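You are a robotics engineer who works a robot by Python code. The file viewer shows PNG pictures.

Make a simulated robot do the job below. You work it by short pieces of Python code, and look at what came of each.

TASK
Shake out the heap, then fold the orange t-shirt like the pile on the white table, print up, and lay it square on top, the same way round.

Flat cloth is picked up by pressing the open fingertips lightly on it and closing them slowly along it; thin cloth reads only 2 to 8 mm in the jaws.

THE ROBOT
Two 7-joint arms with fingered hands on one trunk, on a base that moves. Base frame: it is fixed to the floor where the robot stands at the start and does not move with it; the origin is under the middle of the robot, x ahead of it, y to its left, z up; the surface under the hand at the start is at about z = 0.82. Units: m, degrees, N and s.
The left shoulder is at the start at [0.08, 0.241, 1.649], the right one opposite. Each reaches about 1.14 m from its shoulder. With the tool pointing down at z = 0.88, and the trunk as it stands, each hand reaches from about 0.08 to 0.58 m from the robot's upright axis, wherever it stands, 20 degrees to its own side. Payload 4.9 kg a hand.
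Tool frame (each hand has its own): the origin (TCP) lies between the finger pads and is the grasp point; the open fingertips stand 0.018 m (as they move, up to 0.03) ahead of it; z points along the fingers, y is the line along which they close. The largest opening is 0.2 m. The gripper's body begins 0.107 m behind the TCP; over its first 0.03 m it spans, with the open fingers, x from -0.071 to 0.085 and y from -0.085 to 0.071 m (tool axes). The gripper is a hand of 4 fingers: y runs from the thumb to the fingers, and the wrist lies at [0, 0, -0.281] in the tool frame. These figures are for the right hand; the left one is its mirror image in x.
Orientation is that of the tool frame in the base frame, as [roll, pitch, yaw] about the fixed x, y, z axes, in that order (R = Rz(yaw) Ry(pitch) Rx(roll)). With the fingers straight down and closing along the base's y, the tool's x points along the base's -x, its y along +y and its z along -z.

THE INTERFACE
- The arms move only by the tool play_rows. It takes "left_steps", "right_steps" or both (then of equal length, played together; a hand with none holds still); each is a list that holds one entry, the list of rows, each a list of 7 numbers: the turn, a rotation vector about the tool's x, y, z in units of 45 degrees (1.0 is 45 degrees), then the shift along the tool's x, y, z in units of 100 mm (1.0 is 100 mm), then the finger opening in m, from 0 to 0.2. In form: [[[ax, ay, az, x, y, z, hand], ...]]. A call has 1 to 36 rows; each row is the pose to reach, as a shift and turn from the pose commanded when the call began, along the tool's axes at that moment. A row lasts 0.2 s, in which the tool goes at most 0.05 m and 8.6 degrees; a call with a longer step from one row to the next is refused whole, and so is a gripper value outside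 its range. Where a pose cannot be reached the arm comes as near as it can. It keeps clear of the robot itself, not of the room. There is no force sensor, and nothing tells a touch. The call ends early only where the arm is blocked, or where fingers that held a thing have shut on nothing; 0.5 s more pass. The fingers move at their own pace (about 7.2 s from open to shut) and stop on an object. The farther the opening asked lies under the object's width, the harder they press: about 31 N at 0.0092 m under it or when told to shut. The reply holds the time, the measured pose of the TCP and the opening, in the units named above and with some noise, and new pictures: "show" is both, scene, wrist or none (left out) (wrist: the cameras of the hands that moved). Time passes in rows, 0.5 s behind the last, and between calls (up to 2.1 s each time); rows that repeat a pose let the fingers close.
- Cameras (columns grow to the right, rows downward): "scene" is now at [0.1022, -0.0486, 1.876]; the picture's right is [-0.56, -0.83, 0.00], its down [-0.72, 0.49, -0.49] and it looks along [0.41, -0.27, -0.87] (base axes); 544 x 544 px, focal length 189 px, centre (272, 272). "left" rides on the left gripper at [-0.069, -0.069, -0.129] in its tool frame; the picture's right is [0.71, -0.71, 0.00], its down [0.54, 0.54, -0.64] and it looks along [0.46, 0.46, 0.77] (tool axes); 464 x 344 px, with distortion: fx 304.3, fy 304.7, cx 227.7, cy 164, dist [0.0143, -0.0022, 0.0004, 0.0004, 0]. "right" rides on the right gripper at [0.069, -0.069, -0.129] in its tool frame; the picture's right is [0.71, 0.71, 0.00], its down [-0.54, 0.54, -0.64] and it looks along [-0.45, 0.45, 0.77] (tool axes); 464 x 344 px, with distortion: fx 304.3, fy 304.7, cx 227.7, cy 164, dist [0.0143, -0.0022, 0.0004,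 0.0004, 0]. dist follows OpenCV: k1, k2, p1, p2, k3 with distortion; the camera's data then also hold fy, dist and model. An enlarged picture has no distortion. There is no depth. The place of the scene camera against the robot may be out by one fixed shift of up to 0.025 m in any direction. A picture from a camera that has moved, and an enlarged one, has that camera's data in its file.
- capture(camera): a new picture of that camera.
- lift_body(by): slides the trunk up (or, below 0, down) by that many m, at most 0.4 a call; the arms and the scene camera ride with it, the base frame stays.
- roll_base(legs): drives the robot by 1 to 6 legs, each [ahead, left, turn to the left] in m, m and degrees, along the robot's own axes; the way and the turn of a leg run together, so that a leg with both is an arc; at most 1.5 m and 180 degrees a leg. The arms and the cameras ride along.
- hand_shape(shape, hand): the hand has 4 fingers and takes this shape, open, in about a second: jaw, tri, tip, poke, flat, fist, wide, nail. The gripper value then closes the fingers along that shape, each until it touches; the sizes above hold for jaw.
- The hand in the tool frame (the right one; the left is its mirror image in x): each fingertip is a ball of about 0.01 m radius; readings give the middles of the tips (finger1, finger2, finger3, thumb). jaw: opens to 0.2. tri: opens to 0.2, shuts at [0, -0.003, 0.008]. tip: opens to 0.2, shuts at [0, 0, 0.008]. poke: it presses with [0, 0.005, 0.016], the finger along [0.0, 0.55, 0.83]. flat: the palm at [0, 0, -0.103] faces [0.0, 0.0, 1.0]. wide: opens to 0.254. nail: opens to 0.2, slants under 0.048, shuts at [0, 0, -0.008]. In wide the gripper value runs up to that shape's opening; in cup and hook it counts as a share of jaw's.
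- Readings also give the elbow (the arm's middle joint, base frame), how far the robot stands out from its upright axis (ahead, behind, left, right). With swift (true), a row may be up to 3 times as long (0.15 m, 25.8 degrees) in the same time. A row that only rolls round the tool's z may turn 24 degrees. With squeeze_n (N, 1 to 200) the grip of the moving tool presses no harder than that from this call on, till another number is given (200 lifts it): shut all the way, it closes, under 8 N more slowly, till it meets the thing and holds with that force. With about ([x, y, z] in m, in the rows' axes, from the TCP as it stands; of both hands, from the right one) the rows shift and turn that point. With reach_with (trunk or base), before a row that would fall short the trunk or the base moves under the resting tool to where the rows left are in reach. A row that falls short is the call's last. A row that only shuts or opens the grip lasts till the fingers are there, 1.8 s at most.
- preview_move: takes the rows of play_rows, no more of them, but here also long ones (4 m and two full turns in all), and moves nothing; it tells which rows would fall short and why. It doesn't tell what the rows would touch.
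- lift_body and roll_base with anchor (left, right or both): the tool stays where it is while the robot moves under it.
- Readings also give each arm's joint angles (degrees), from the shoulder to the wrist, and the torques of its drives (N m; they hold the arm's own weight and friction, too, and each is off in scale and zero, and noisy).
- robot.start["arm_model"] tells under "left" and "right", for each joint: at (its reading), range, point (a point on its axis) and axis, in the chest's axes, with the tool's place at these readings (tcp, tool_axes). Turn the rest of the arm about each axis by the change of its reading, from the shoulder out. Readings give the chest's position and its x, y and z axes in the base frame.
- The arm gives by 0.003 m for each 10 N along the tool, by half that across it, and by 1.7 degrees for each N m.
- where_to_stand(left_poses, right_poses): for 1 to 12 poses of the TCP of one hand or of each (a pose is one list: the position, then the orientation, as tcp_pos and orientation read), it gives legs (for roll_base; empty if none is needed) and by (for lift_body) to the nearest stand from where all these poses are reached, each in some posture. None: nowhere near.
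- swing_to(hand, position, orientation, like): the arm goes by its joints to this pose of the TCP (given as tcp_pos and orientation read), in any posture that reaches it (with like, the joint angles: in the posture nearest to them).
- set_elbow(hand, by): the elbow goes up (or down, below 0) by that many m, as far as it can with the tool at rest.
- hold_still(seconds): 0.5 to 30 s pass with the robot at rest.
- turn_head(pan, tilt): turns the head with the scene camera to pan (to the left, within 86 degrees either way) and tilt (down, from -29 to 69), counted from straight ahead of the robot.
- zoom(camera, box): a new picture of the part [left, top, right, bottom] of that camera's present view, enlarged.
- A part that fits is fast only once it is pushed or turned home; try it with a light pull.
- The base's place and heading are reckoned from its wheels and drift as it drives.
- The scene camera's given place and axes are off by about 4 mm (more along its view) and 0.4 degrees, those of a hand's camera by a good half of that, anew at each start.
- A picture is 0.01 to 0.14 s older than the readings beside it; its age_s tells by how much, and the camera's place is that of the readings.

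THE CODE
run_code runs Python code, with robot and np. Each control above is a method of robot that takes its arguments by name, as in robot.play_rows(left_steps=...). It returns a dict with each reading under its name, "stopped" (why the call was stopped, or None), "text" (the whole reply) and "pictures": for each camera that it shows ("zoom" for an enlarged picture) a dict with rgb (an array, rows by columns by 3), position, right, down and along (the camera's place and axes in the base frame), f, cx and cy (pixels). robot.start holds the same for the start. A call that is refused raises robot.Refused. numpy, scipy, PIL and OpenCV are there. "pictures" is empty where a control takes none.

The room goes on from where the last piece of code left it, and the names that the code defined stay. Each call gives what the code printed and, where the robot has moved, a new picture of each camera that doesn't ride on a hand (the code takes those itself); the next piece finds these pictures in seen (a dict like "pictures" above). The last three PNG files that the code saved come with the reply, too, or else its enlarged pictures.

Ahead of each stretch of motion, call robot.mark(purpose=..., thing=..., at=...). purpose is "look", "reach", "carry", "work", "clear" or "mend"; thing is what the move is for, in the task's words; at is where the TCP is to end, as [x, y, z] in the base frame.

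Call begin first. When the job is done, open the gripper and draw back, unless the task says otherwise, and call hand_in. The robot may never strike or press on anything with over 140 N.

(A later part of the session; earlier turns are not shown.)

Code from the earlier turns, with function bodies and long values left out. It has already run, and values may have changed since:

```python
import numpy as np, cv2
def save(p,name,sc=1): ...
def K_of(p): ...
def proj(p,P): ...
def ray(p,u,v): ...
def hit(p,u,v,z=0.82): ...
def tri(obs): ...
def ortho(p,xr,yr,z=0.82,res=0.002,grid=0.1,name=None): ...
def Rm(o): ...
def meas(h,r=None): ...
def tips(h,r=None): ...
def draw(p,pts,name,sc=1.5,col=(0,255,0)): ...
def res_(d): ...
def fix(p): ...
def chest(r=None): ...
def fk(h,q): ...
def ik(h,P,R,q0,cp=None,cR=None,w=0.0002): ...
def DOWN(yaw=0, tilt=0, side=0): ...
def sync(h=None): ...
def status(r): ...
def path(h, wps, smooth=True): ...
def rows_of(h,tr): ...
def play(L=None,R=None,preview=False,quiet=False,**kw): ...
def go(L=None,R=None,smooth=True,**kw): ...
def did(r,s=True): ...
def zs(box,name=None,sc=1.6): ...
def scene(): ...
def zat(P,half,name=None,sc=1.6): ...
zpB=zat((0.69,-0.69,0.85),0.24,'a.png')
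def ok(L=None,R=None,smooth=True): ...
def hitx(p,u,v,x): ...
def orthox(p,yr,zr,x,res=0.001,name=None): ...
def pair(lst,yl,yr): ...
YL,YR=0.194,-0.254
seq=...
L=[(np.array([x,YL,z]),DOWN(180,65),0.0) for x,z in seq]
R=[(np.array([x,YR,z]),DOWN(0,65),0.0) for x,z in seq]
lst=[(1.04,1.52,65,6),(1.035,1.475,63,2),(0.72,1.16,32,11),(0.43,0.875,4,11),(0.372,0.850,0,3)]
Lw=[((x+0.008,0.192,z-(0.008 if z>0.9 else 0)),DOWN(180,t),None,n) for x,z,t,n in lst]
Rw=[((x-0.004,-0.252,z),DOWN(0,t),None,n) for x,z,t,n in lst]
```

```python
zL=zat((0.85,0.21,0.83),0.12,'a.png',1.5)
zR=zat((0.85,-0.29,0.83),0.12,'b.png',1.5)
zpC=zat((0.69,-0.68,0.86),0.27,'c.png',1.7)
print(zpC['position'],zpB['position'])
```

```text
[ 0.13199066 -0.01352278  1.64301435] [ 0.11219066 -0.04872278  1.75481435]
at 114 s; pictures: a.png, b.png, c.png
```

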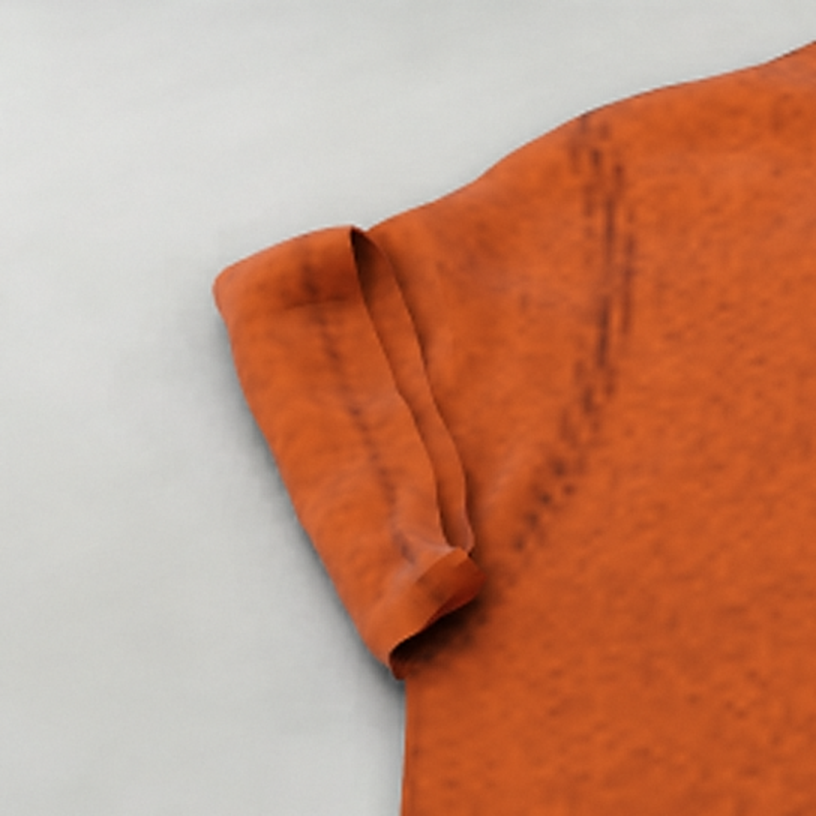

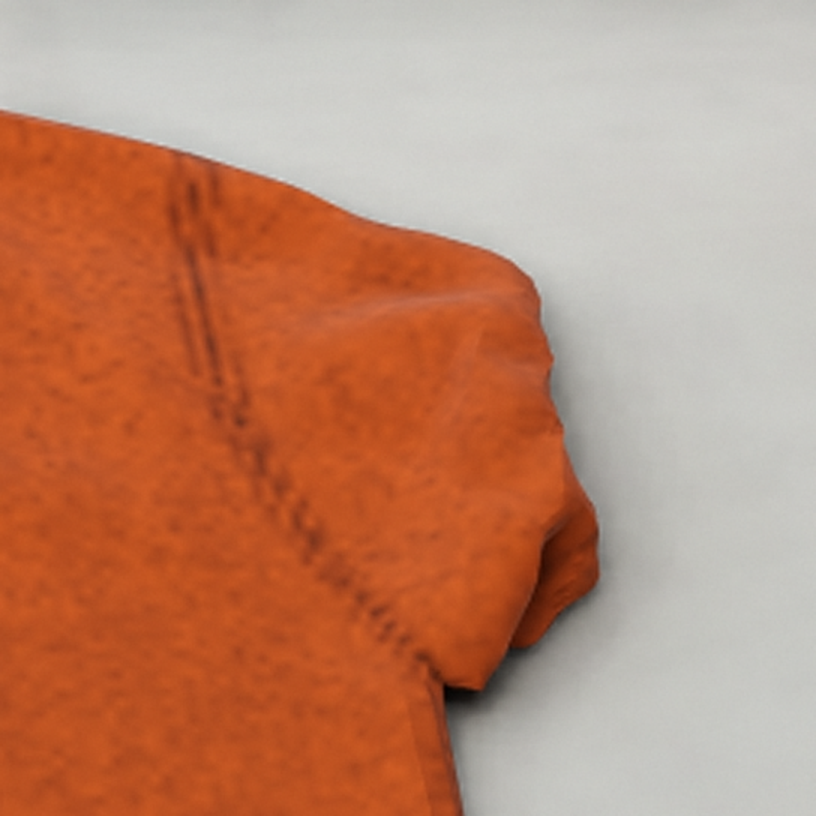

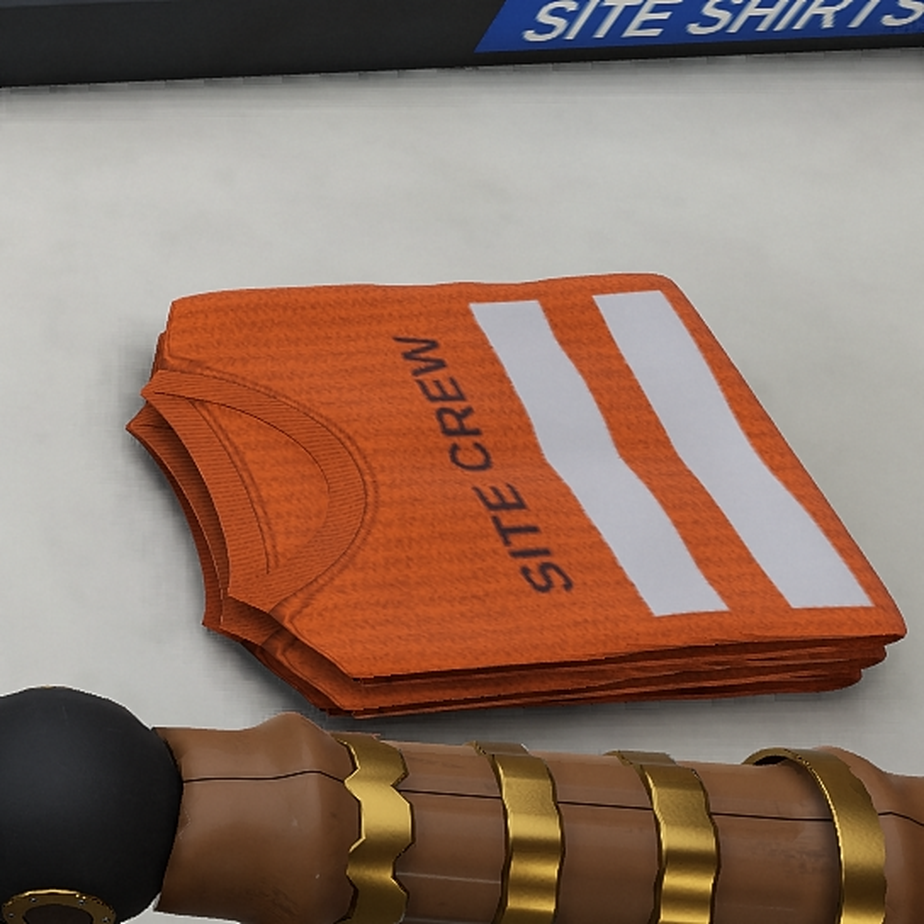

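```python
pts={'collar far':((95,477),(140,393)),'collar near':((257,660),(224,590)),'shoulder far':((90,365),(173,301)),'shoulder near':((395,697),(352,679)),
'fold near':((843,438),(906,633)),'fold far':((535,152),(662,275)),'s2 far':((535,170),(663,291)),'s2 near':((808,422),(873,605)),'s1 far':((368,252),(470,304)),'s1 near':((635,514),(654,615))}
for k,(a,b) in pts.items():
    X,e=tri([(zpB,a[0]/1.6,a[1]/1.6),(zpC,b[0]/1.7,b[1]/1.7)])
    print(k,np.round(X,3),np.round(e[0],4),np.round(hit(zpB,a[0]/1.6,a[1]/1.6,0.875),3),np.round(hit(zpC,b[0]/1.7,b[1]/1.7,0.875),3))
r0=zp_=None
print('wrist',tri([(zpB,95/1.6,477/1.6),(r_ if False else robot.start['pictures']['scene'],0,0)]) if False else '')
ortho(zpB,(0.48,0.90),(-0.92,-0.44),z=0.875,res=0.0005,grid=0.05,name='a.png');
```

```text
collar far [ 0.773 -0.522  0.843] 0.0004 [ 0.75  -0.506  0.875] [ 0.747 -0.502  0.875]
collar near [ 0.622 -0.52   0.846] 0.0014 [ 0.605 -0.505  0.875] [ 0.606 -0.501  0.875]
shoulder far [ 0.829 -0.556  0.862] 0.0003 [ 0.818 -0.549  0.875] [ 0.817 -0.547  0.875]
shoulder near [ 0.551 -0.554  0.866] 0.001 [ 0.548 -0.549  0.875] [ 0.545 -0.548  0.875]
fold near [ 0.551 -0.862  0.869] 0.0001 [ 0.548 -0.856  0.875] [ 0.547 -0.855  0.875]
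fold far [ 0.828 -0.88   0.856] 0.001 [ 0.812 -0.863  0.875] [ 0.812 -0.859  0.875]
s2 far [ 0.801 -0.854  0.874] 0.0004 [ 0.8   -0.853  0.875] [ 0.799 -0.853  0.875]
s2 near [ 0.569 -0.852  0.871] 0.0003 [ 0.567 -0.848  0.875] [ 0.566 -0.847  0.875]
s1 far [ 0.809 -0.738  0.864] 0.0007 [ 0.801 -0.73   0.875] [ 0.799 -0.729  0.875]
s1 near [ 0.574 -0.733  0.867] 0.0 [ 0.57  -0.727  0.875] [ 0.57  -0.726  0.875]
wrist
at 114 s; pictures: a.png
```

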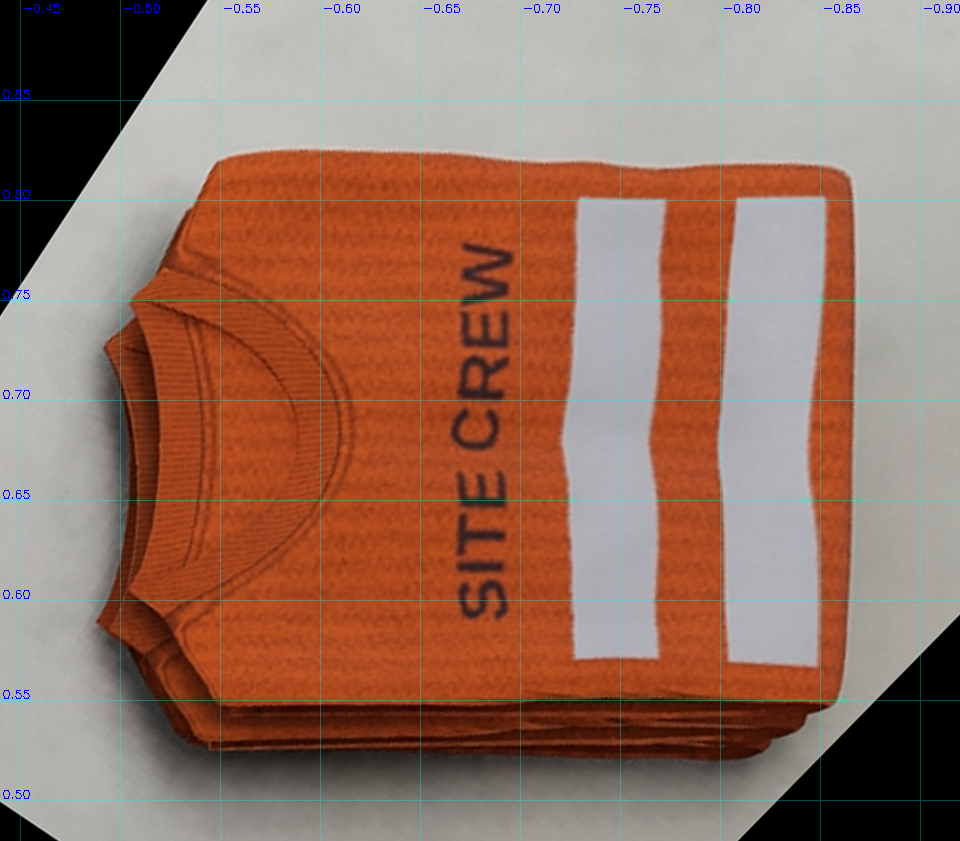

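```python
zh_=zat((0.37,-0.03,0.83),0.2,'a.png',1.7)
rl=robot.capture(camera='left')['pictures']['left'];save(rl,'b.png',1.7)
rr=robot.capture(camera='right')['pictures']['right'];save(rr,'c.png',1.7)
cp=np.array([0.105,-0.035,1.36]);q0=np.array([45,70,-100,90,65,-80,-35])
for h,P,Rr in [('left',(0.895,0.25,0.841),DOWN(180)),('left',(0.895,-0.041,0.85),DOWN(180)),('right',(0.39,0.19,0.841),DOWN()),('right',(0.39,0.015,0.85),DOWN()),('right',(0.39,0.1,0.92),DOWN()),('left',(0.96,0.08,0.841),DOWN(180)),('left',(0.40,0.08,0.86),DOWN(180))]:
    print(h,P,ik(h,P,Rr,q0,cp))
```

```text
left (0.895, 0.25, 0.841) (array([ 38.3,  70.9, -94.9,  69.1,  73.6, -79.2, -56.8]), 0.0, array([0.536, 0.438, 1.211]))
left (0.895, -0.041, 0.85) (array([  9.9,  71.1, -90.9,  58. ,  74.3, -79.6, -40.3]), 0.0, array([0.603, 0.242, 1.216]))
right (0.39, 0.19, 0.841) (array([ -5.3,  53.2, -95.3, 110.1,  53.7, -97.6,  24.5]), 0.0, array([ 0.531, -0.199,  1.091]))
right (0.39, 0.015, 0.85) (array([  26.4,   47.6, -110.3,  132.4,   46.1, -105.2,   17.7]), 0.0, array([ 0.485, -0.381,  1.05 ]))
right (0.39, 0.1, 0.92) (array([   6. ,   57.2,  -96.2,  127.3,   60. , -104.7,   29.1]), 0.0, array([ 0.556, -0.271,  1.116]))
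left (0.96, 0.08, 0.841) (array([ 13.2,  71.6, -89.6,  44.9,  76.5, -77.5, -56.9]), 0.0, array([0.602, 0.266, 1.22 ]))
left (0.4, 0.08, 0.86) (array([  53.9,   59.9, -124.9,  145. ,   46.1,  -97.5,    7.8]), 0.0017, array([0.428, 0.492, 1.115]))
at 114 s; pictures: a.png, b.png, c.png
```

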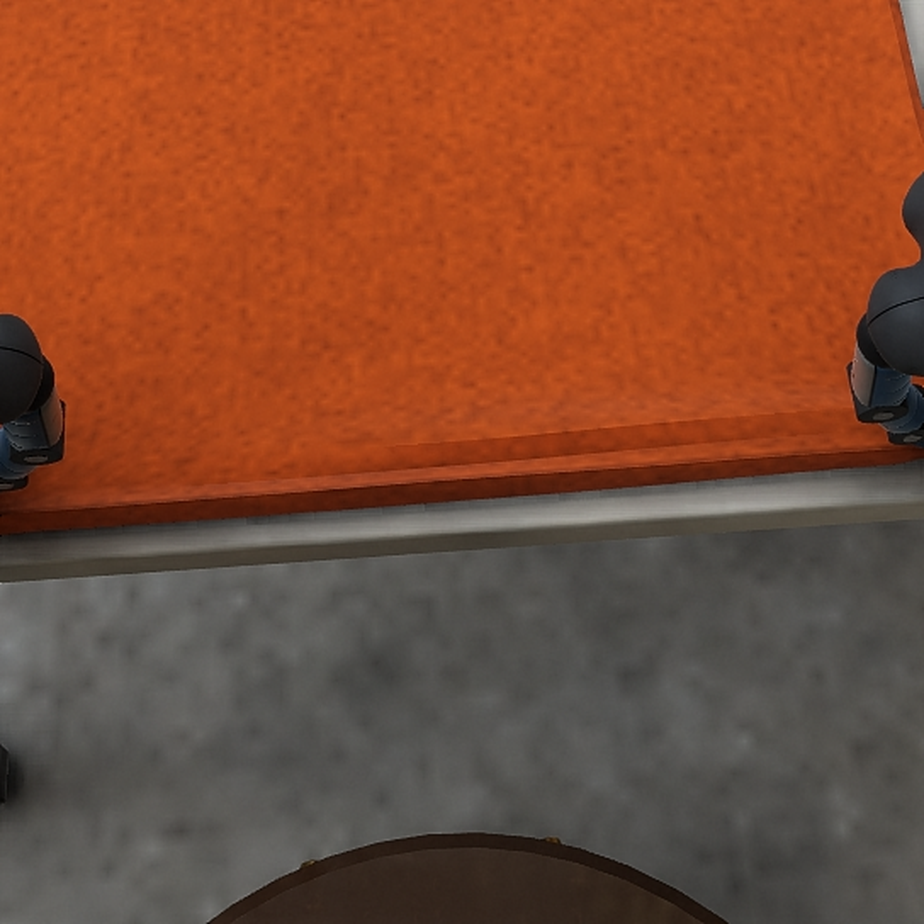

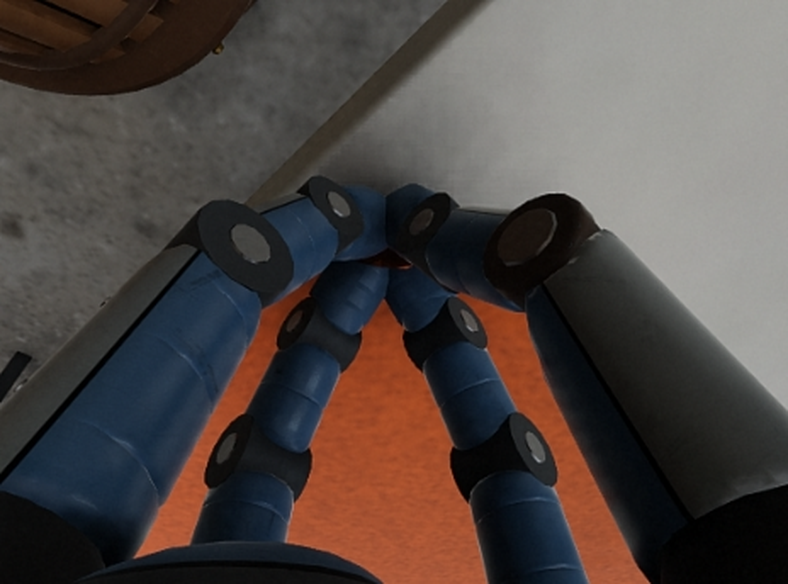

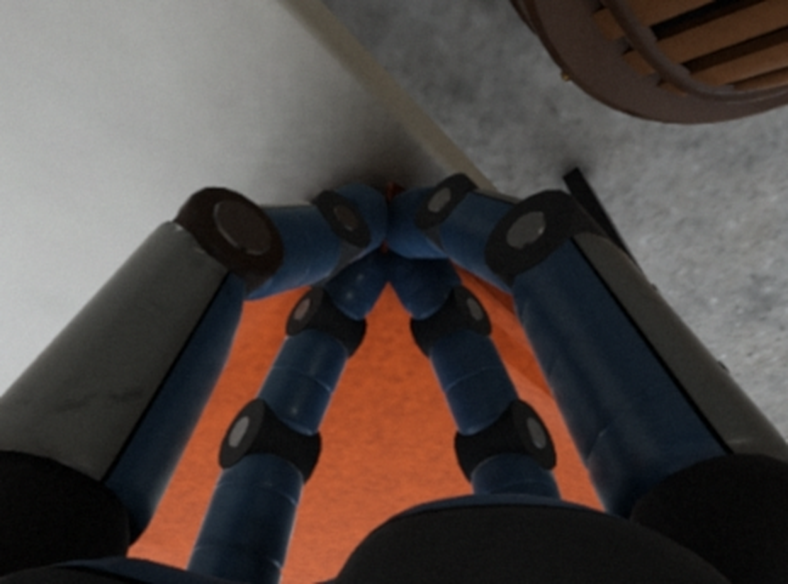

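```python
robot.mark(purpose='mend',thing='rolled hem of the orange t-shirt',at=[0.42,0.186,0.846])
Lw=[((0.382,0.188,0.895),None,None,3),((0.40,0.186,0.862),None,None,3),((0.425,0.186,0.846),None,None,3)]
Rw=[((0.372,-0.247,0.895),None,None,3),((0.39,-0.245,0.862),None,None,3),((0.415,-0.245,0.846),None,None,3)]
if ok(Lw,Rw):
    r=go(Lw,Rw)
    zh_=zat((0.45,-0.03,0.83),0.25,'a.png',1.7)
```

```text
every row is in reach
left fingertips at the last pose, as now bent (base frame): [[0.416, 0.186, 0.836], [0.427, 0.174, 0.837], [0.437, 0.182, 0.835], [0.425, 0.196, 0.836]]
right fingertips at the last pose, as now bent (base frame): [[0.406, -0.241, 0.837], [0.415, -0.231, 0.836], [0.426, -0.241, 0.835], [0.416, -0.253, 0.836]]
t 116.0 stopped None
left [0.4232 0.1866 0.8465] [-1.798e+02  1.000e-01  1.000e-01] w 0.0 q [63.3, 63.4, -121.9, 129.2, 49.6, -85.3, -14.6] elb [0.286, 0.574, 1.19]
right [ 0.4158 -0.2426  0.8463] [ 1.798e+02  1.000e-01 -1.800e+02] w 0.0 q [69.3, 69.8, -125.7, 130.7, 50.8, -78.8, -18.1] elb [0.257, -0.614, 1.233]
base [-0.0022, 0.0003, 0.0] chest [0.004, -0.0002, 1.4094]
at 116 s; pictures: scene, a.png
```

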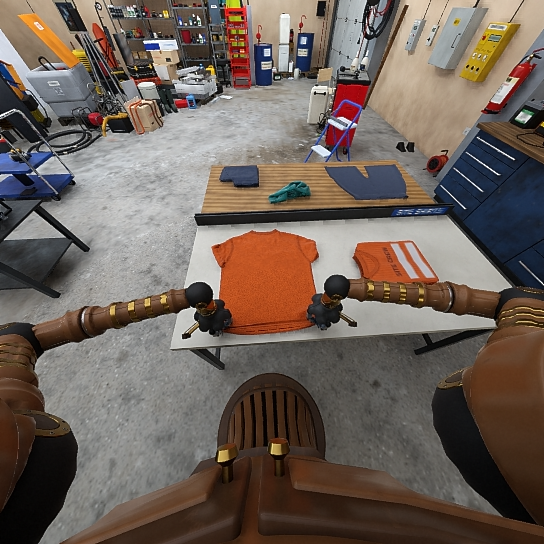

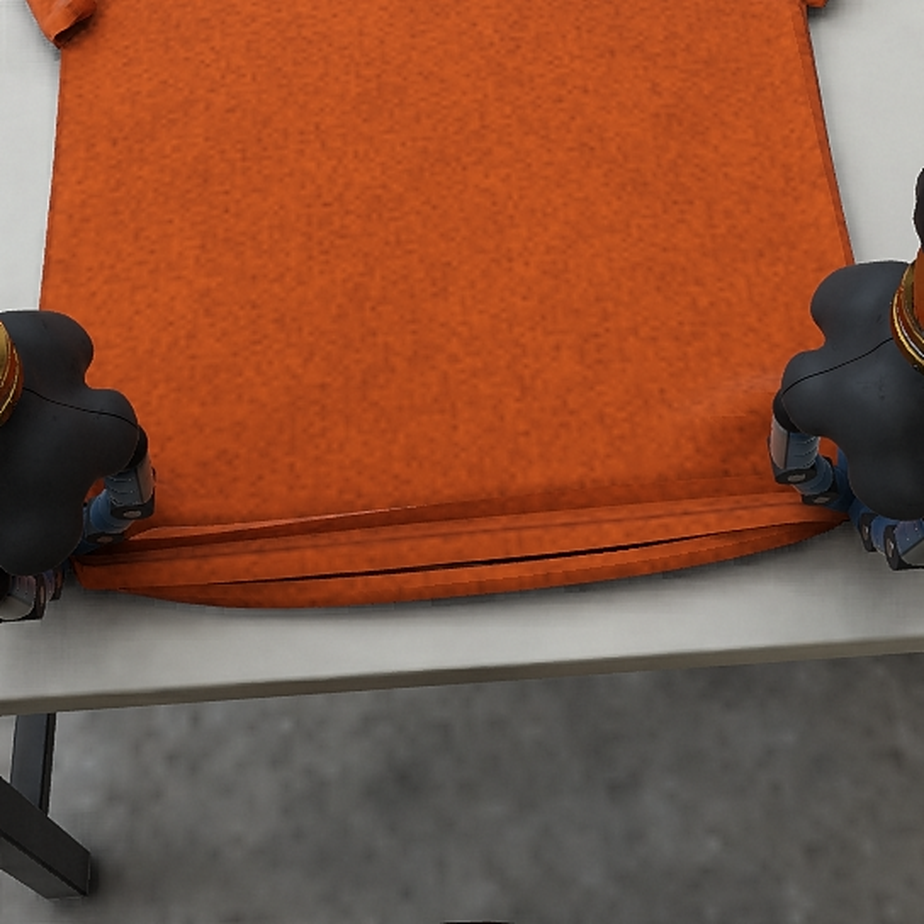

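```python
robot.mark(purpose='mend',thing='rolled hem of the orange t-shirt',at=[0.382,0.187,0.845])
r=go([((0.382,0.187,0.845),None,None,5)],[((0.373,-0.246,0.845),None,None,5)])
zh_=zat((0.45,-0.03,0.83),0.25,'a.png',1.7)
za=zat((0.64,-0.03,0.83),0.45)
ortho(za,(0.30,1.1),(-0.45,0.4),z=0.826,res=0.001,grid=0.05,name='b.png');
```

```text
t 117.4 stopped None
left [0.3799 0.1878 0.8455] [-1.798e+02 -1.000e-01  2.000e-01] w 0.0 q [66.2, 63.3, -127.0, 134.1, 45.5, -85.9, -11.1] elb [0.2669, 0.583, 1.187]
right [ 0.3755 -0.2438  0.8456] [179.8   0.5 179.9] w 0.0 q [72.3, 69.9, -130.2, 135.3, 46.3, -79.1, -15.3] elb [0.235, -0.623, 1.231]
base [-0.0021, 0.0003, 0.0] chest [0.0034, -0.0002, 1.4093]
at 118 s; pictures: scene, a.png, b.png
```

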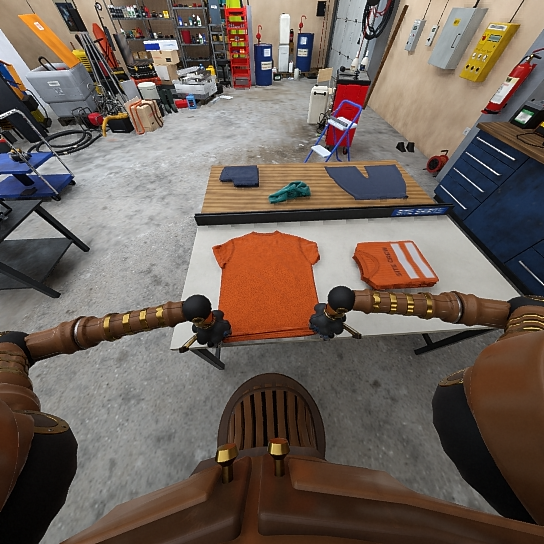

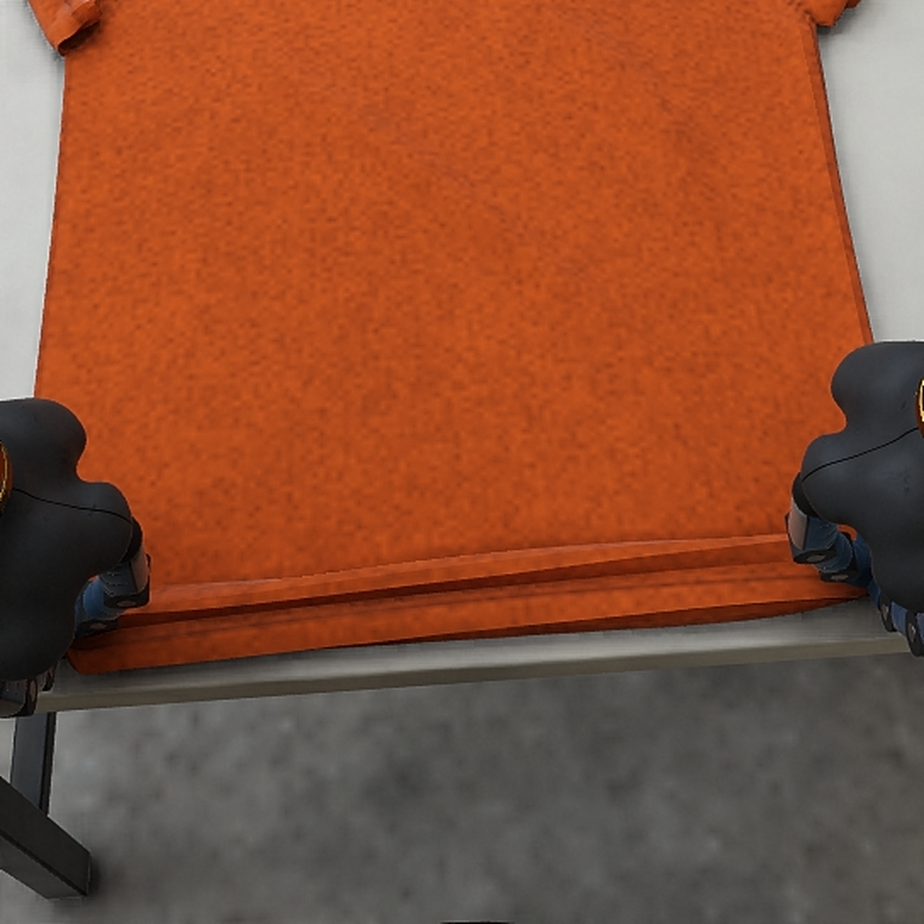

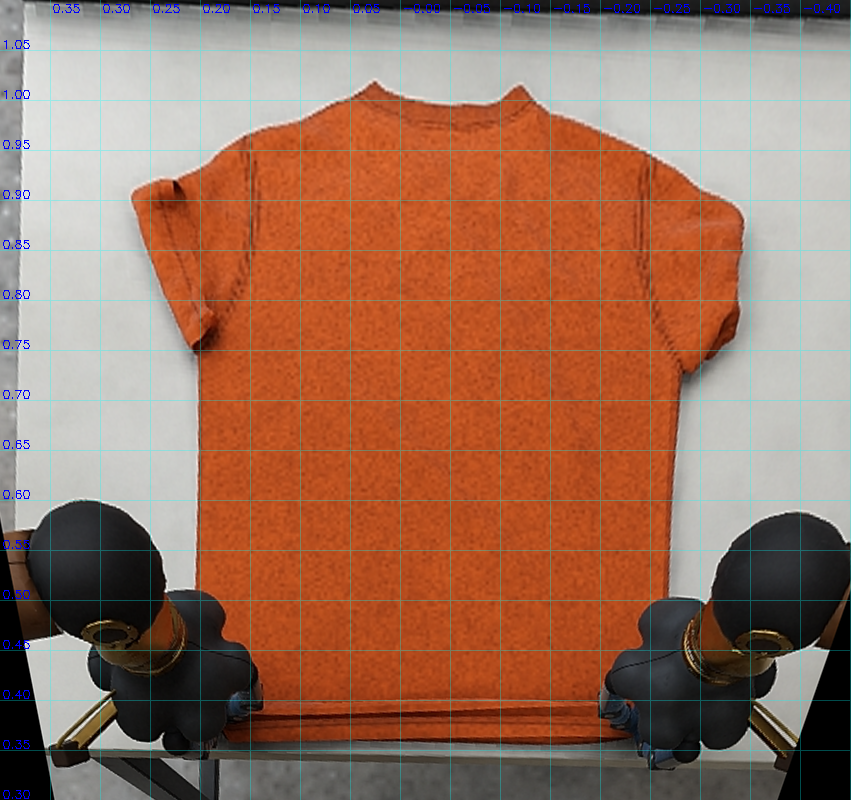

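```python
robot.mark(purpose='reach',thing='left sleeve and left hem corner of the orange t-shirt',at=[0.885,0.245,0.91])
Lw=[(None,None,0.04,2),((0.385,0.192,0.91),None,None,3),((0.60,0.25,0.96),None,None,6),((0.795,0.285,0.95),None,None,6)]
Rw=[(None,None,0.04,2),((0.378,-0.246,0.91),None,None,3),((0.35,-0.05,0.96),None,None,6),((0.31,0.215,0.95),None,None,8)]
if ok(Lw,Rw):
    r=go(Lw,Rw)
    r=did(robot.roll_base(legs=[[0.09,-0.04,0]]))
    r=did(robot.lift_body(by=-0.04))
    za=zat((0.64,-0.03,0.83),0.47,'a.png',1.7)
    rr=robot.capture(camera='right')['pictures']['right']
    rl=robot.capture(camera='left')['pictures']['left']
    draw(rl,[(0.885,0.245,0.83)],'b.png',1.7);draw(rr,[(0.39,0.19,0.825)],'c.png',1.7)
```

```text
every row is in reach
left fingertips at the last pose, as now bent (base frame): [[0.786, 0.285, 0.94], [0.797, 0.273, 0.941], [0.807, 0.281, 0.939], [0.795, 0.295, 0.939]]
right fingertips at the last pose, as now bent (base frame): [[0.302, 0.219, 0.94], [0.311, 0.229, 0.939], [0.322, 0.219, 0.938], [0.312, 0.207, 0.939]]
t 123.1 stopped None
left [0.7946 0.2869 0.949 ] [-179.9    0.     0.2] w 0.0404 q [40.7, 75.0, -92.9, 75.4, 75.8, -83.5, -53.9] elb [0.434, 0.491, 1.291]
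right [0.3118 0.2179 0.9479] [-179.9    0.   179.9] w 0.0408 q [-5.1, 61.1, -93.6, 113.8, 61.7, -98.4, 27.8] elb [0.465, -0.165, 1.19]
base [-0.0021, 0.0003, 0.0] chest [0.0068, 0.0029, 1.4088]
t 125.0 stopped None
left [0.8832 0.2463 0.949 ] [-1.798e+02  1.000e-01  1.000e-01] w 0.0404 q [40.7, 75.0, -92.9, 75.5, 75.7, -83.5, -53.9] elb [0.522, 0.451, 1.291]
right [0.4004 0.1777 0.9478] [-179.9    0.   179.9] w 0.0408 q [-5.1, 61.1, -93.6, 113.8, 61.7, -98.4, 27.8] elb [0.553, -0.205, 1.19]
base [0.0903, -0.041, -0.2] chest [0.0956, -0.0373, 1.4088]
t 126.2 stopped None
left [0.8825 0.2464 0.9095] [-1.799e+02  0.000e+00  1.000e-01] w 0.0404 q [40.7, 74.8, -92.8, 75.3, 75.6, -83.6, -54.0] elb [0.522, 0.451, 1.25]
right [0.3996 0.1775 0.9081] [-1.799e+02  1.000e-01  1.799e+02] w 0.0408 q [-5.0, 61.1, -93.7, 113.8, 61.7, -98.4, 27.8] elb [0.553, -0.205, 1.151]
base [0.09, -0.0409, -0.2] chest [0.094, -0.0371, 1.3691]
at 126 s; pictures: scene, a.png, b.png, c.png
```

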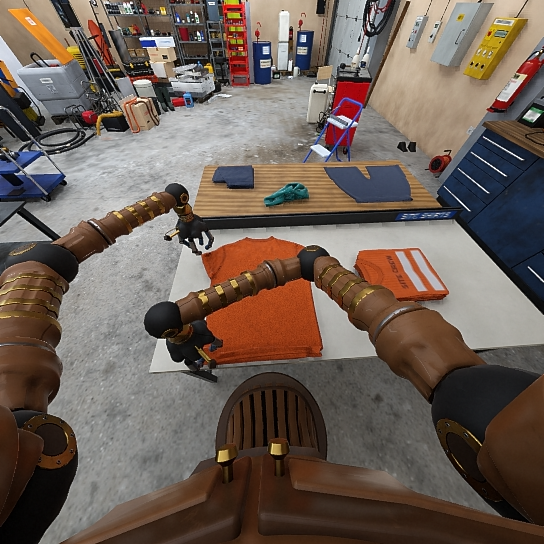

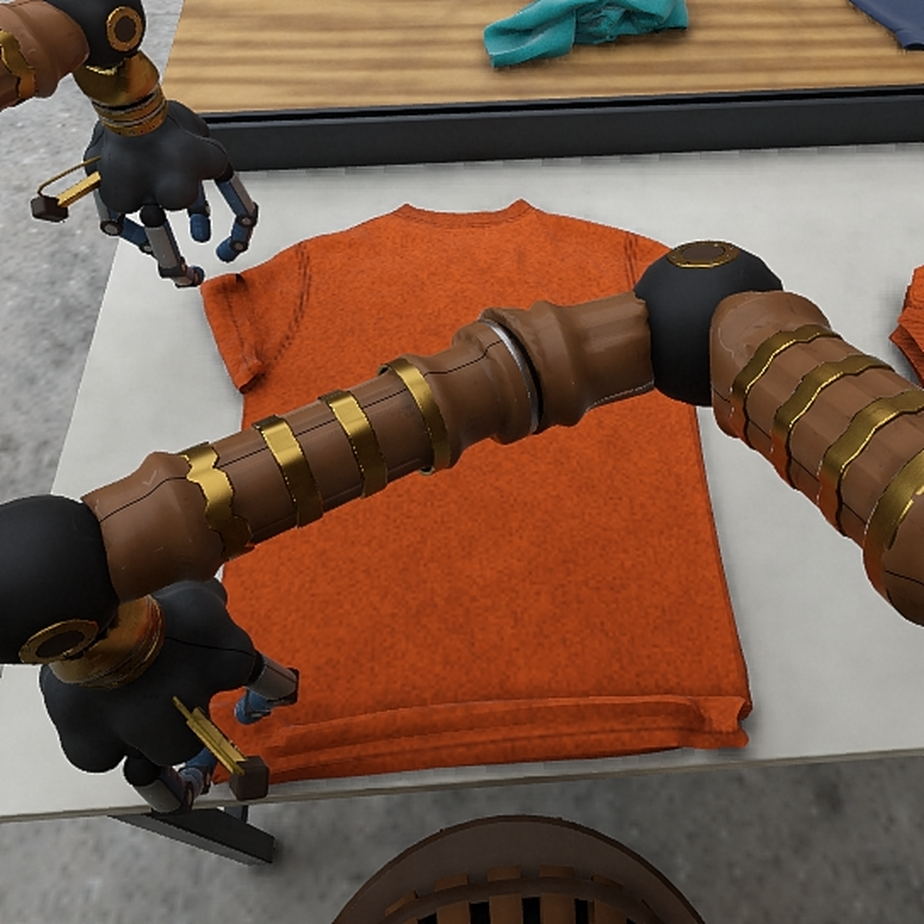

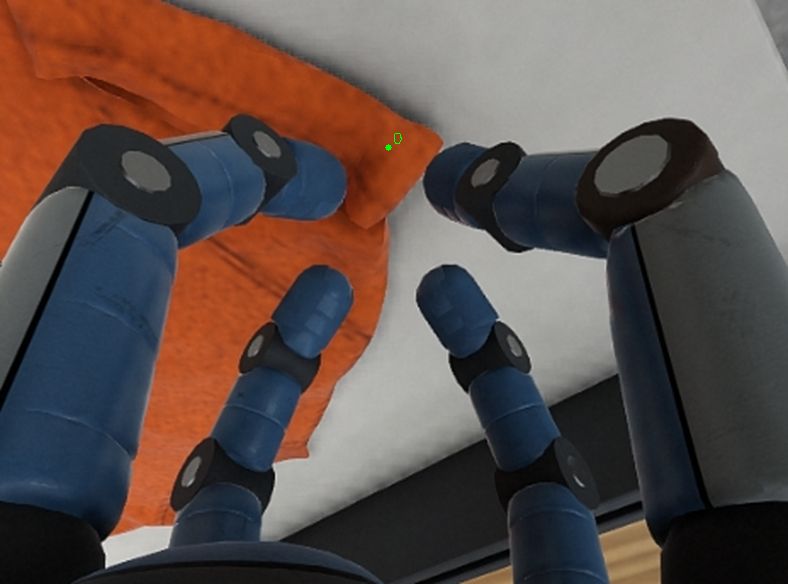

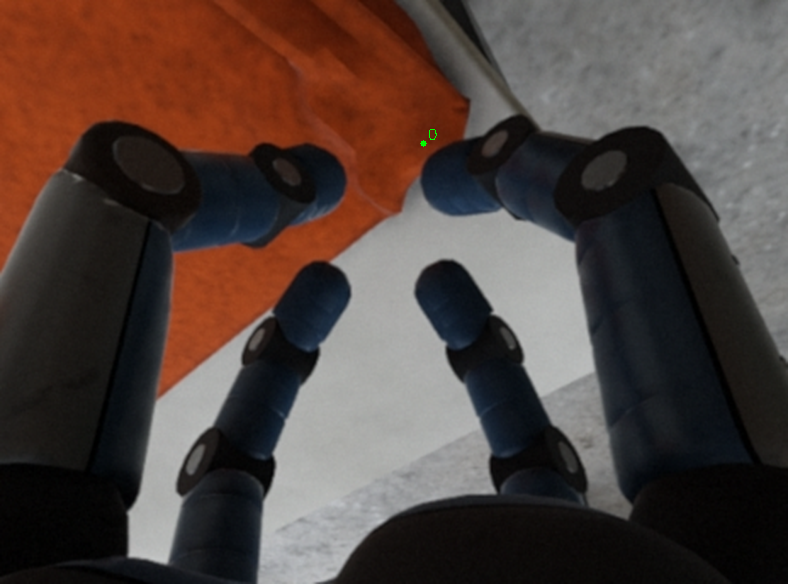

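```python
ortho(za,(0.30,1.1),(-0.45,0.4),z=0.826,res=0.001,grid=0.05,name='a.png')
print('left cam sleeve corner',hit(rl,442/1.7,143/1.7,0.832),'cuff top',hit(rl,362/1.7,228/1.7,0.836))
print('right cam corner',hit(rr,469/1.7,100/1.7,0.828),hit(rr,400/1.7,212/1.7,0.83),hit(rr,160/1.7,398/1.7,0.824))
print('collar',hit(za,407/1.7,203/1.7,0.826),hit(za,523/1.7,198/1.7,0.826))
zat((0.39,-0.12,0.83),0.17,'b.png',1.6);
```

```text
left cam sleeve corner [0.89948905 0.26323572 0.832     ] cuff top [0.90367965 0.20919353 0.836     ]
right cam corner [0.36346042 0.18837595 0.828     ] [0.41994496 0.2061558  0.83      ] [0.63679616 0.20081542 0.824     ]
collar [1.01922662 0.02464733 0.826     ] [ 1.01567325 -0.12274592  0.826     ]
at 126 s; pictures: a.png, b.png
```

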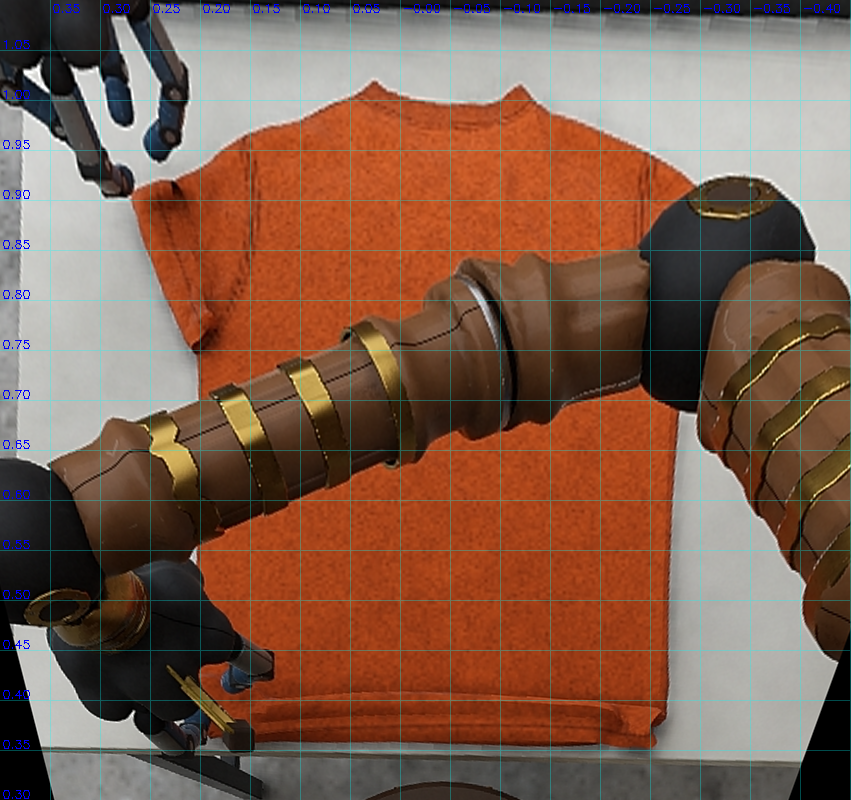

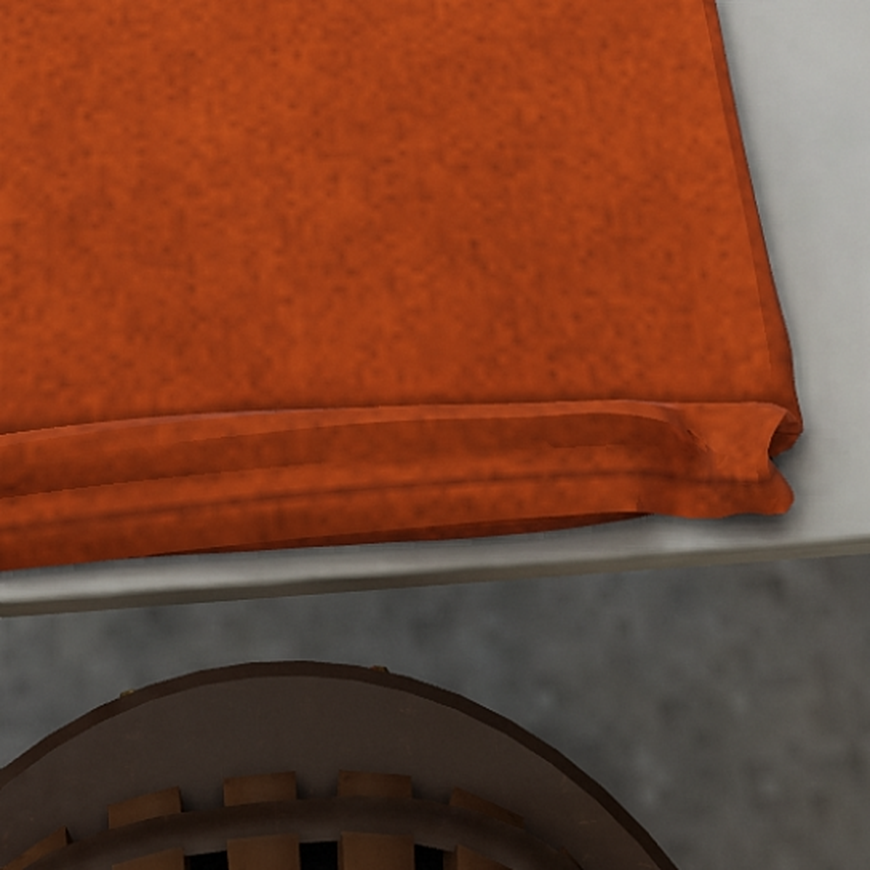

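```python
robot.mark(purpose='reach',thing='left sleeve and left hem corner of the orange t-shirt',at=[0.883,0.245,0.841])
r=go([((0.883,0.245,0.841),DOWN(180),0.04,5),(None,None,0.0,2)],[((0.392,0.19,0.841),DOWN(),0.04,5),(None,None,0.0,2)])
print(r['left_fingertips'],r['right_fingertips'])
def arc(p0,p1,hgt,Rr,n,w=0.0):
    p0=np.array(p0,float);p1=np.array(p1,float);o=[]
    for i in range(1,n+1):
        s_=i/n;s_=0.5*s_+0.5*(3*s_*s_-2*s_**3);a=np.pi*s_;f=(1-np.cos(a))/2;f=0.75*f+0.25*s_
        p=p0+(p1-p0)*f;p[2]+=hgt*np.sin(a);o.append((p,Rr,w))
    return o
robot.mark(purpose='work',thing='fold the left side of the orange t-shirt',at=[0.878,-0.04,0.86])
L=arc((0.883,0.245,0.841),(0.878,-0.040,0.862),0.095,DOWN(180),16);R=arc((0.392,0.19,0.841),(0.389,0.038,0.858),0.05,DOWN(),16)
if play(L,R,preview=True)['text'].startswith('every'):
    r=play(L,R)
    za=zat((0.64,-0.03,0.83),0.47,'a.png',1.7)
    ortho(za,(0.30,1.1),(-0.45,0.4),z=0.828,res=0.001,grid=0.05,name='b.png')
    rl=robot.capture(camera='left')['pictures']['left'];rr=robot.capture(camera='right')['pictures']['right']
    save(np.hstack([rl['rgb'],rr['rgb']]),'c.png',1.2)
```

```text
t 129.8 stopped None
left [0.8831 0.2454 0.8427] [-1.799e+02  1.000e-01  1.000e-01] w 0.0021 q [38.9, 70.8, -95.1, 70.1, 73.0, -78.9, -56.1] elb [0.522, 0.433, 1.218]
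right [0.3925 0.1906 0.8421] [-1.799e+02  1.000e-01  1.799e+02] w 0.004 q [-6.3, 57.1, -97.6, 108.0, 56.2, -93.7, 25.6] elb [0.534, -0.199, 1.122]
base [0.0901, -0.0409, -0.2] chest [0.0937, -0.0372, 1.3688]
[[-0.0143, 0.0016, 0.007], [-0.0001, 0.0135, 0.0078], [0.014, 0.001, 0.0093], [0.0003, -0.0095, 0.0089]] [[0.0114, 0.0041, 0.0078], [-0.0011, 0.0066, 0.0088], [-0.0103, -0.0015, 0.0058], [0.0, -0.0131, 0.0076]]
every row is in reach
left fingertips at the last pose, as now bent (base frame): [[0.865, -0.042, 0.853], [0.878, -0.055, 0.853], [0.893, -0.042, 0.852], [0.879, -0.031, 0.852]]
right fingertips at the last pose, as now bent (base frame): [[0.377, 0.041, 0.85], [0.39, 0.044, 0.849], [0.399, 0.036, 0.852], [0.389, 0.024, 0.85]]
t 134.2 stopped None
left [ 0.8794 -0.0414  0.861 ] [-1.798e+02  1.000e-01  1.000e-01] w 0.002 q [12.2, 71.3, -90.9, 62.1, 73.4, -80.7, -38.4] elb [0.591, 0.25, 1.224]
right [0.3891 0.0376 0.8578] [-1.799e+02  1.000e-01  1.799e+02] w 0.004 q [15.8, 59.0, -110.2, 128.8, 53.6, -95.5, 26.9] elb [0.54, -0.346, 1.126]
base [0.0901, -0.0409, -0.2] chest [0.0946, -0.0395, 1.3686]
at 135 s; pictures: scene, a.png, b.png, c.png
```

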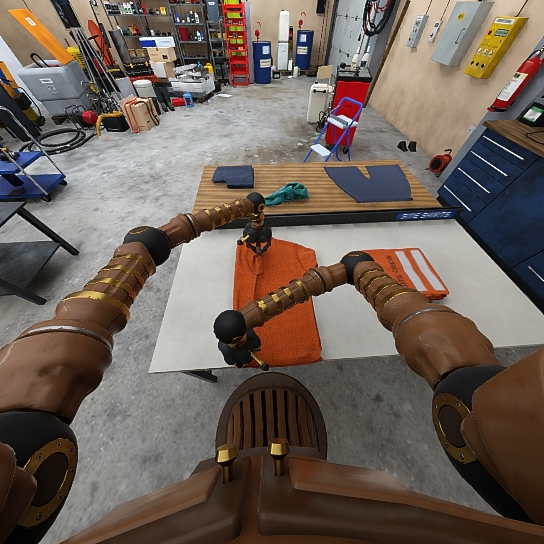

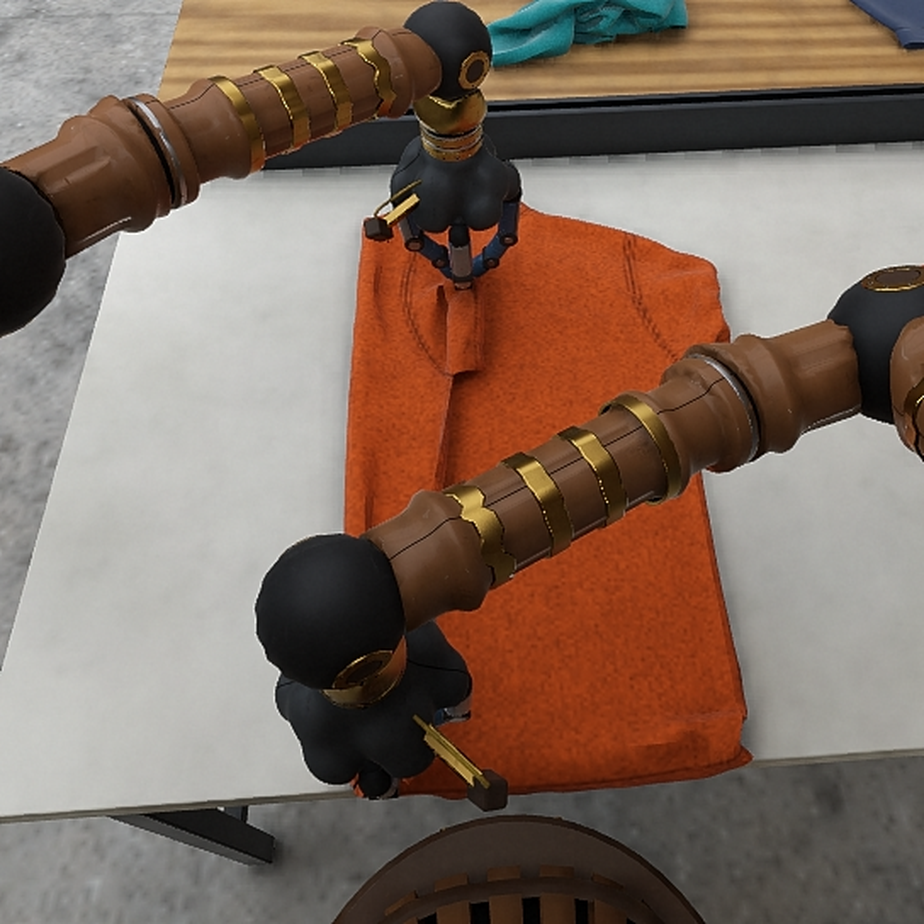

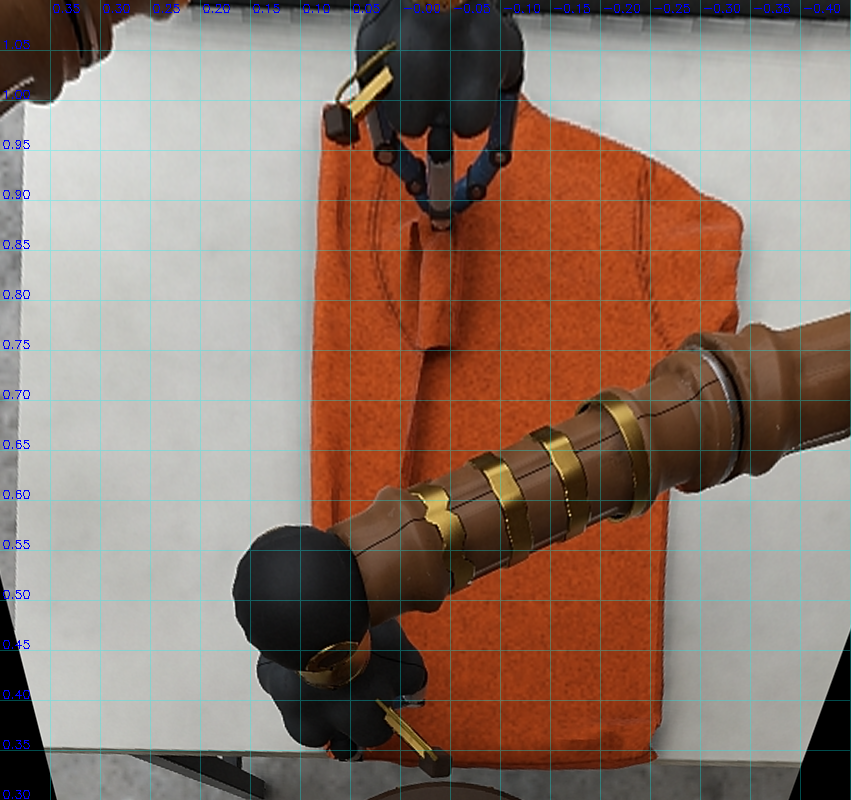

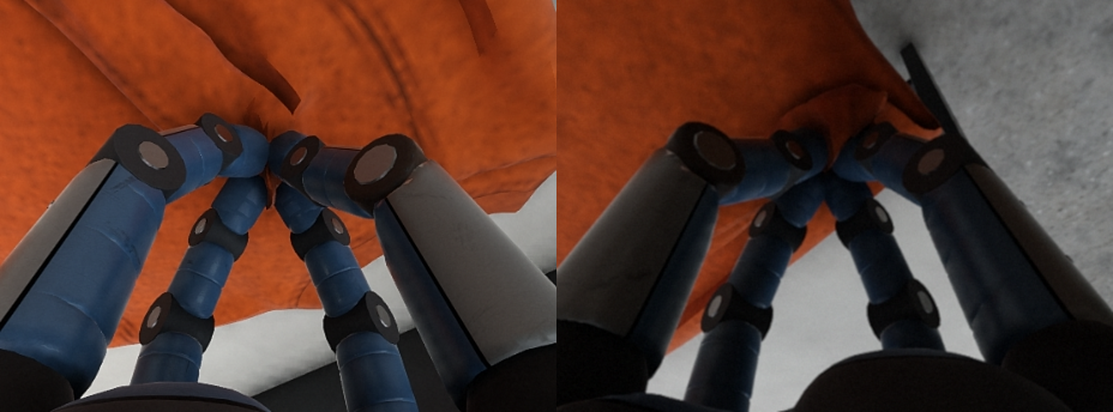

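```python
robot.mark(purpose='work',thing='fold the left side of the orange t-shirt',at=[0.878,-0.031,0.853])
r=go([((0.878,-0.031,0.853),None,None,3),(None,None,0.04,2)],[((0.389,0.054,0.852),None,None,3),(None,None,0.04,2)])
robot.mark(purpose='reach',thing='right sleeve and right hem corner of the orange t-shirt',at=[0.872,-0.318,0.91])
Lw=[((0.875,-0.028,0.92),None,None,3),((0.72,0.05,0.96),None,None,7),((0.50,0.0,0.96),None,None,7),((0.385,-0.245,0.91),None,None,9)]
Rw=[((0.389,0.054,0.92),None,None,3),((0.45,-0.20,0.96),None,None,7),((0.64,-0.33,0.96),None,None,7),((0.872,-0.318,0.91),None,None,9)]
if ok(Lw,Rw):
    r=go(Lw,Rw)
    za=zat((0.64,-0.03,0.83),0.47,'a.png',1.7)
    ortho(za,(0.30,1.1),(-0.45,0.4),z=0.828,res=0.001,grid=0.05,name='b.png')
    rl=robot.capture(camera='left')['pictures']['left'];rr=robot.capture(camera='right')['pictures']['right']
    save(np.hstack([rl['rgb'],rr['rgb']]),'c.png',1.5)
```

```text
t 137.0 stopped None
left [ 0.8788 -0.0319  0.8522] [-1.798e+02  0.000e+00  1.000e-01] w 0.0391 q [13.1, 70.6, -91.1, 62.4, 72.8, -80.2, -38.8] elb [0.588, 0.256, 1.219]
right [0.3892 0.0536 0.852 ] [-179.9    0.   179.9] w 0.0384 q [13.6, 58.2, -109.1, 126.5, 53.5, -95.3, 26.8] elb [0.54, -0.33, 1.122]
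base [0.0901, -0.0409, -0.2] chest [0.0947, -0.0393, 1.3686]
right hand would fall short: row 9, 10 (row 9: joint 4 at its end (1 is at the shoulder); short by 0.034 m and 0.0 degrees; another posture of the arm reaches the last pose; with reach_with the robot looks for a place from which the rows are in reach)
left fingertips at the last pose, as now bent (base frame): [[0.358, -0.246, 0.901], [0.386, -0.274, 0.901], [0.414, -0.246, 0.901], [0.386, -0.218, 0.901]]
right fingertips at the last pose, as now bent (base frame): [[0.855, -0.319, 0.907], [0.872, -0.305, 0.907], [0.888, -0.319, 0.907], [0.872, -0.34, 0.906]]
at 137 s; pictures: scene
```

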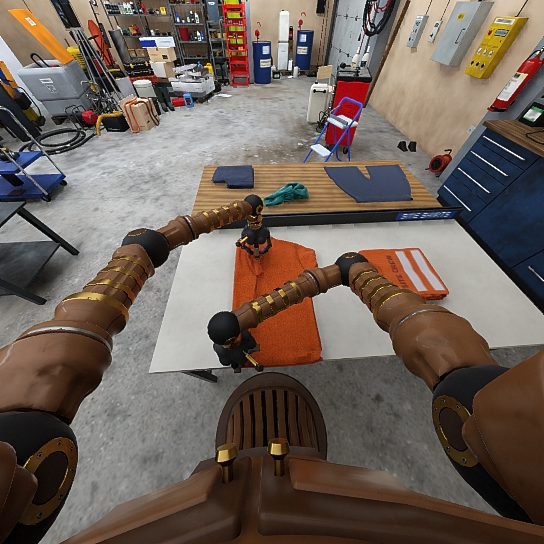

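```python
print(r['left_fingertips'],r['right_fingertips'])
Lw=[((0.875,-0.028,0.92),None,None,3),((0.76,0.12,0.95),None,None,7),((0.52,0.04,0.95),None,None,8),((0.385,-0.245,0.91),None,None,9)]
Rw=[((0.389,0.054,0.92),None,None,3),((0.53,-0.17,0.94),None,None,7),((0.70,-0.31,0.95),None,None,8),((0.872,-0.318,0.91),None,None,9)]
if ok(Lw,Rw):
    r=go(Lw,Rw);print(r['left_fingertips'],r['right_fingertips'])
    za=zat((0.64,-0.03,0.83),0.47,'a.png',1.7)
    ortho(za,(0.30,1.1),(-0.45,0.4),z=0.828,res=0.001,grid=0.05,name='b.png')
    rl=robot.capture(camera='left')['pictures']['left'];rr=robot.capture(camera='right')['pictures']['right']
    save(np.hstack([rl['rgb'],rr['rgb']]),'c.png',1.5)
```

```text
[[-0.0282, 0.0, 0.0077], [0.0, 0.028, 0.0076], [0.0284, 0.0002, 0.0067], [0.0005, -0.028, 0.0085]] [[0.017, 0.0004, 0.0018], [0.0003, 0.0139, 0.0021], [-0.0164, 0.0003, 0.0021], [0.0004, -0.0205, 0.0028]]
every row is in reach
left fingertips at the last pose, as now bent (base frame): [[0.357, -0.246, 0.9], [0.386, -0.275, 0.9], [0.415, -0.246, 0.9], [0.386, -0.216, 0.901]]
right fingertips at the last pose, as now bent (base frame): [[0.847, -0.319, 0.902], [0.872, -0.295, 0.902], [0.896, -0.319, 0.902], [0.872, -0.345, 0.902]]
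Traceback (most recent call last):
  File "code40", line 5, in <module>
    r=go(Lw,Rw);print(r['left_fingertips'],r['right_fingertips'])
  File "code7", line 62, in go
    return play(None if L is None else path('left',L,smooth),None if R is None else path('right',R,smooth),**kw)
  File "code7", line 52, in play
    r=robot.play_rows(**{h+'_steps':[rows_of(h,t[i:i+36])] for h,t in tr.items()},**kw);ST['last']=r
Refused: row 8 steps farther than a row can; nothing moved
at 138 s; pictures: scene
```

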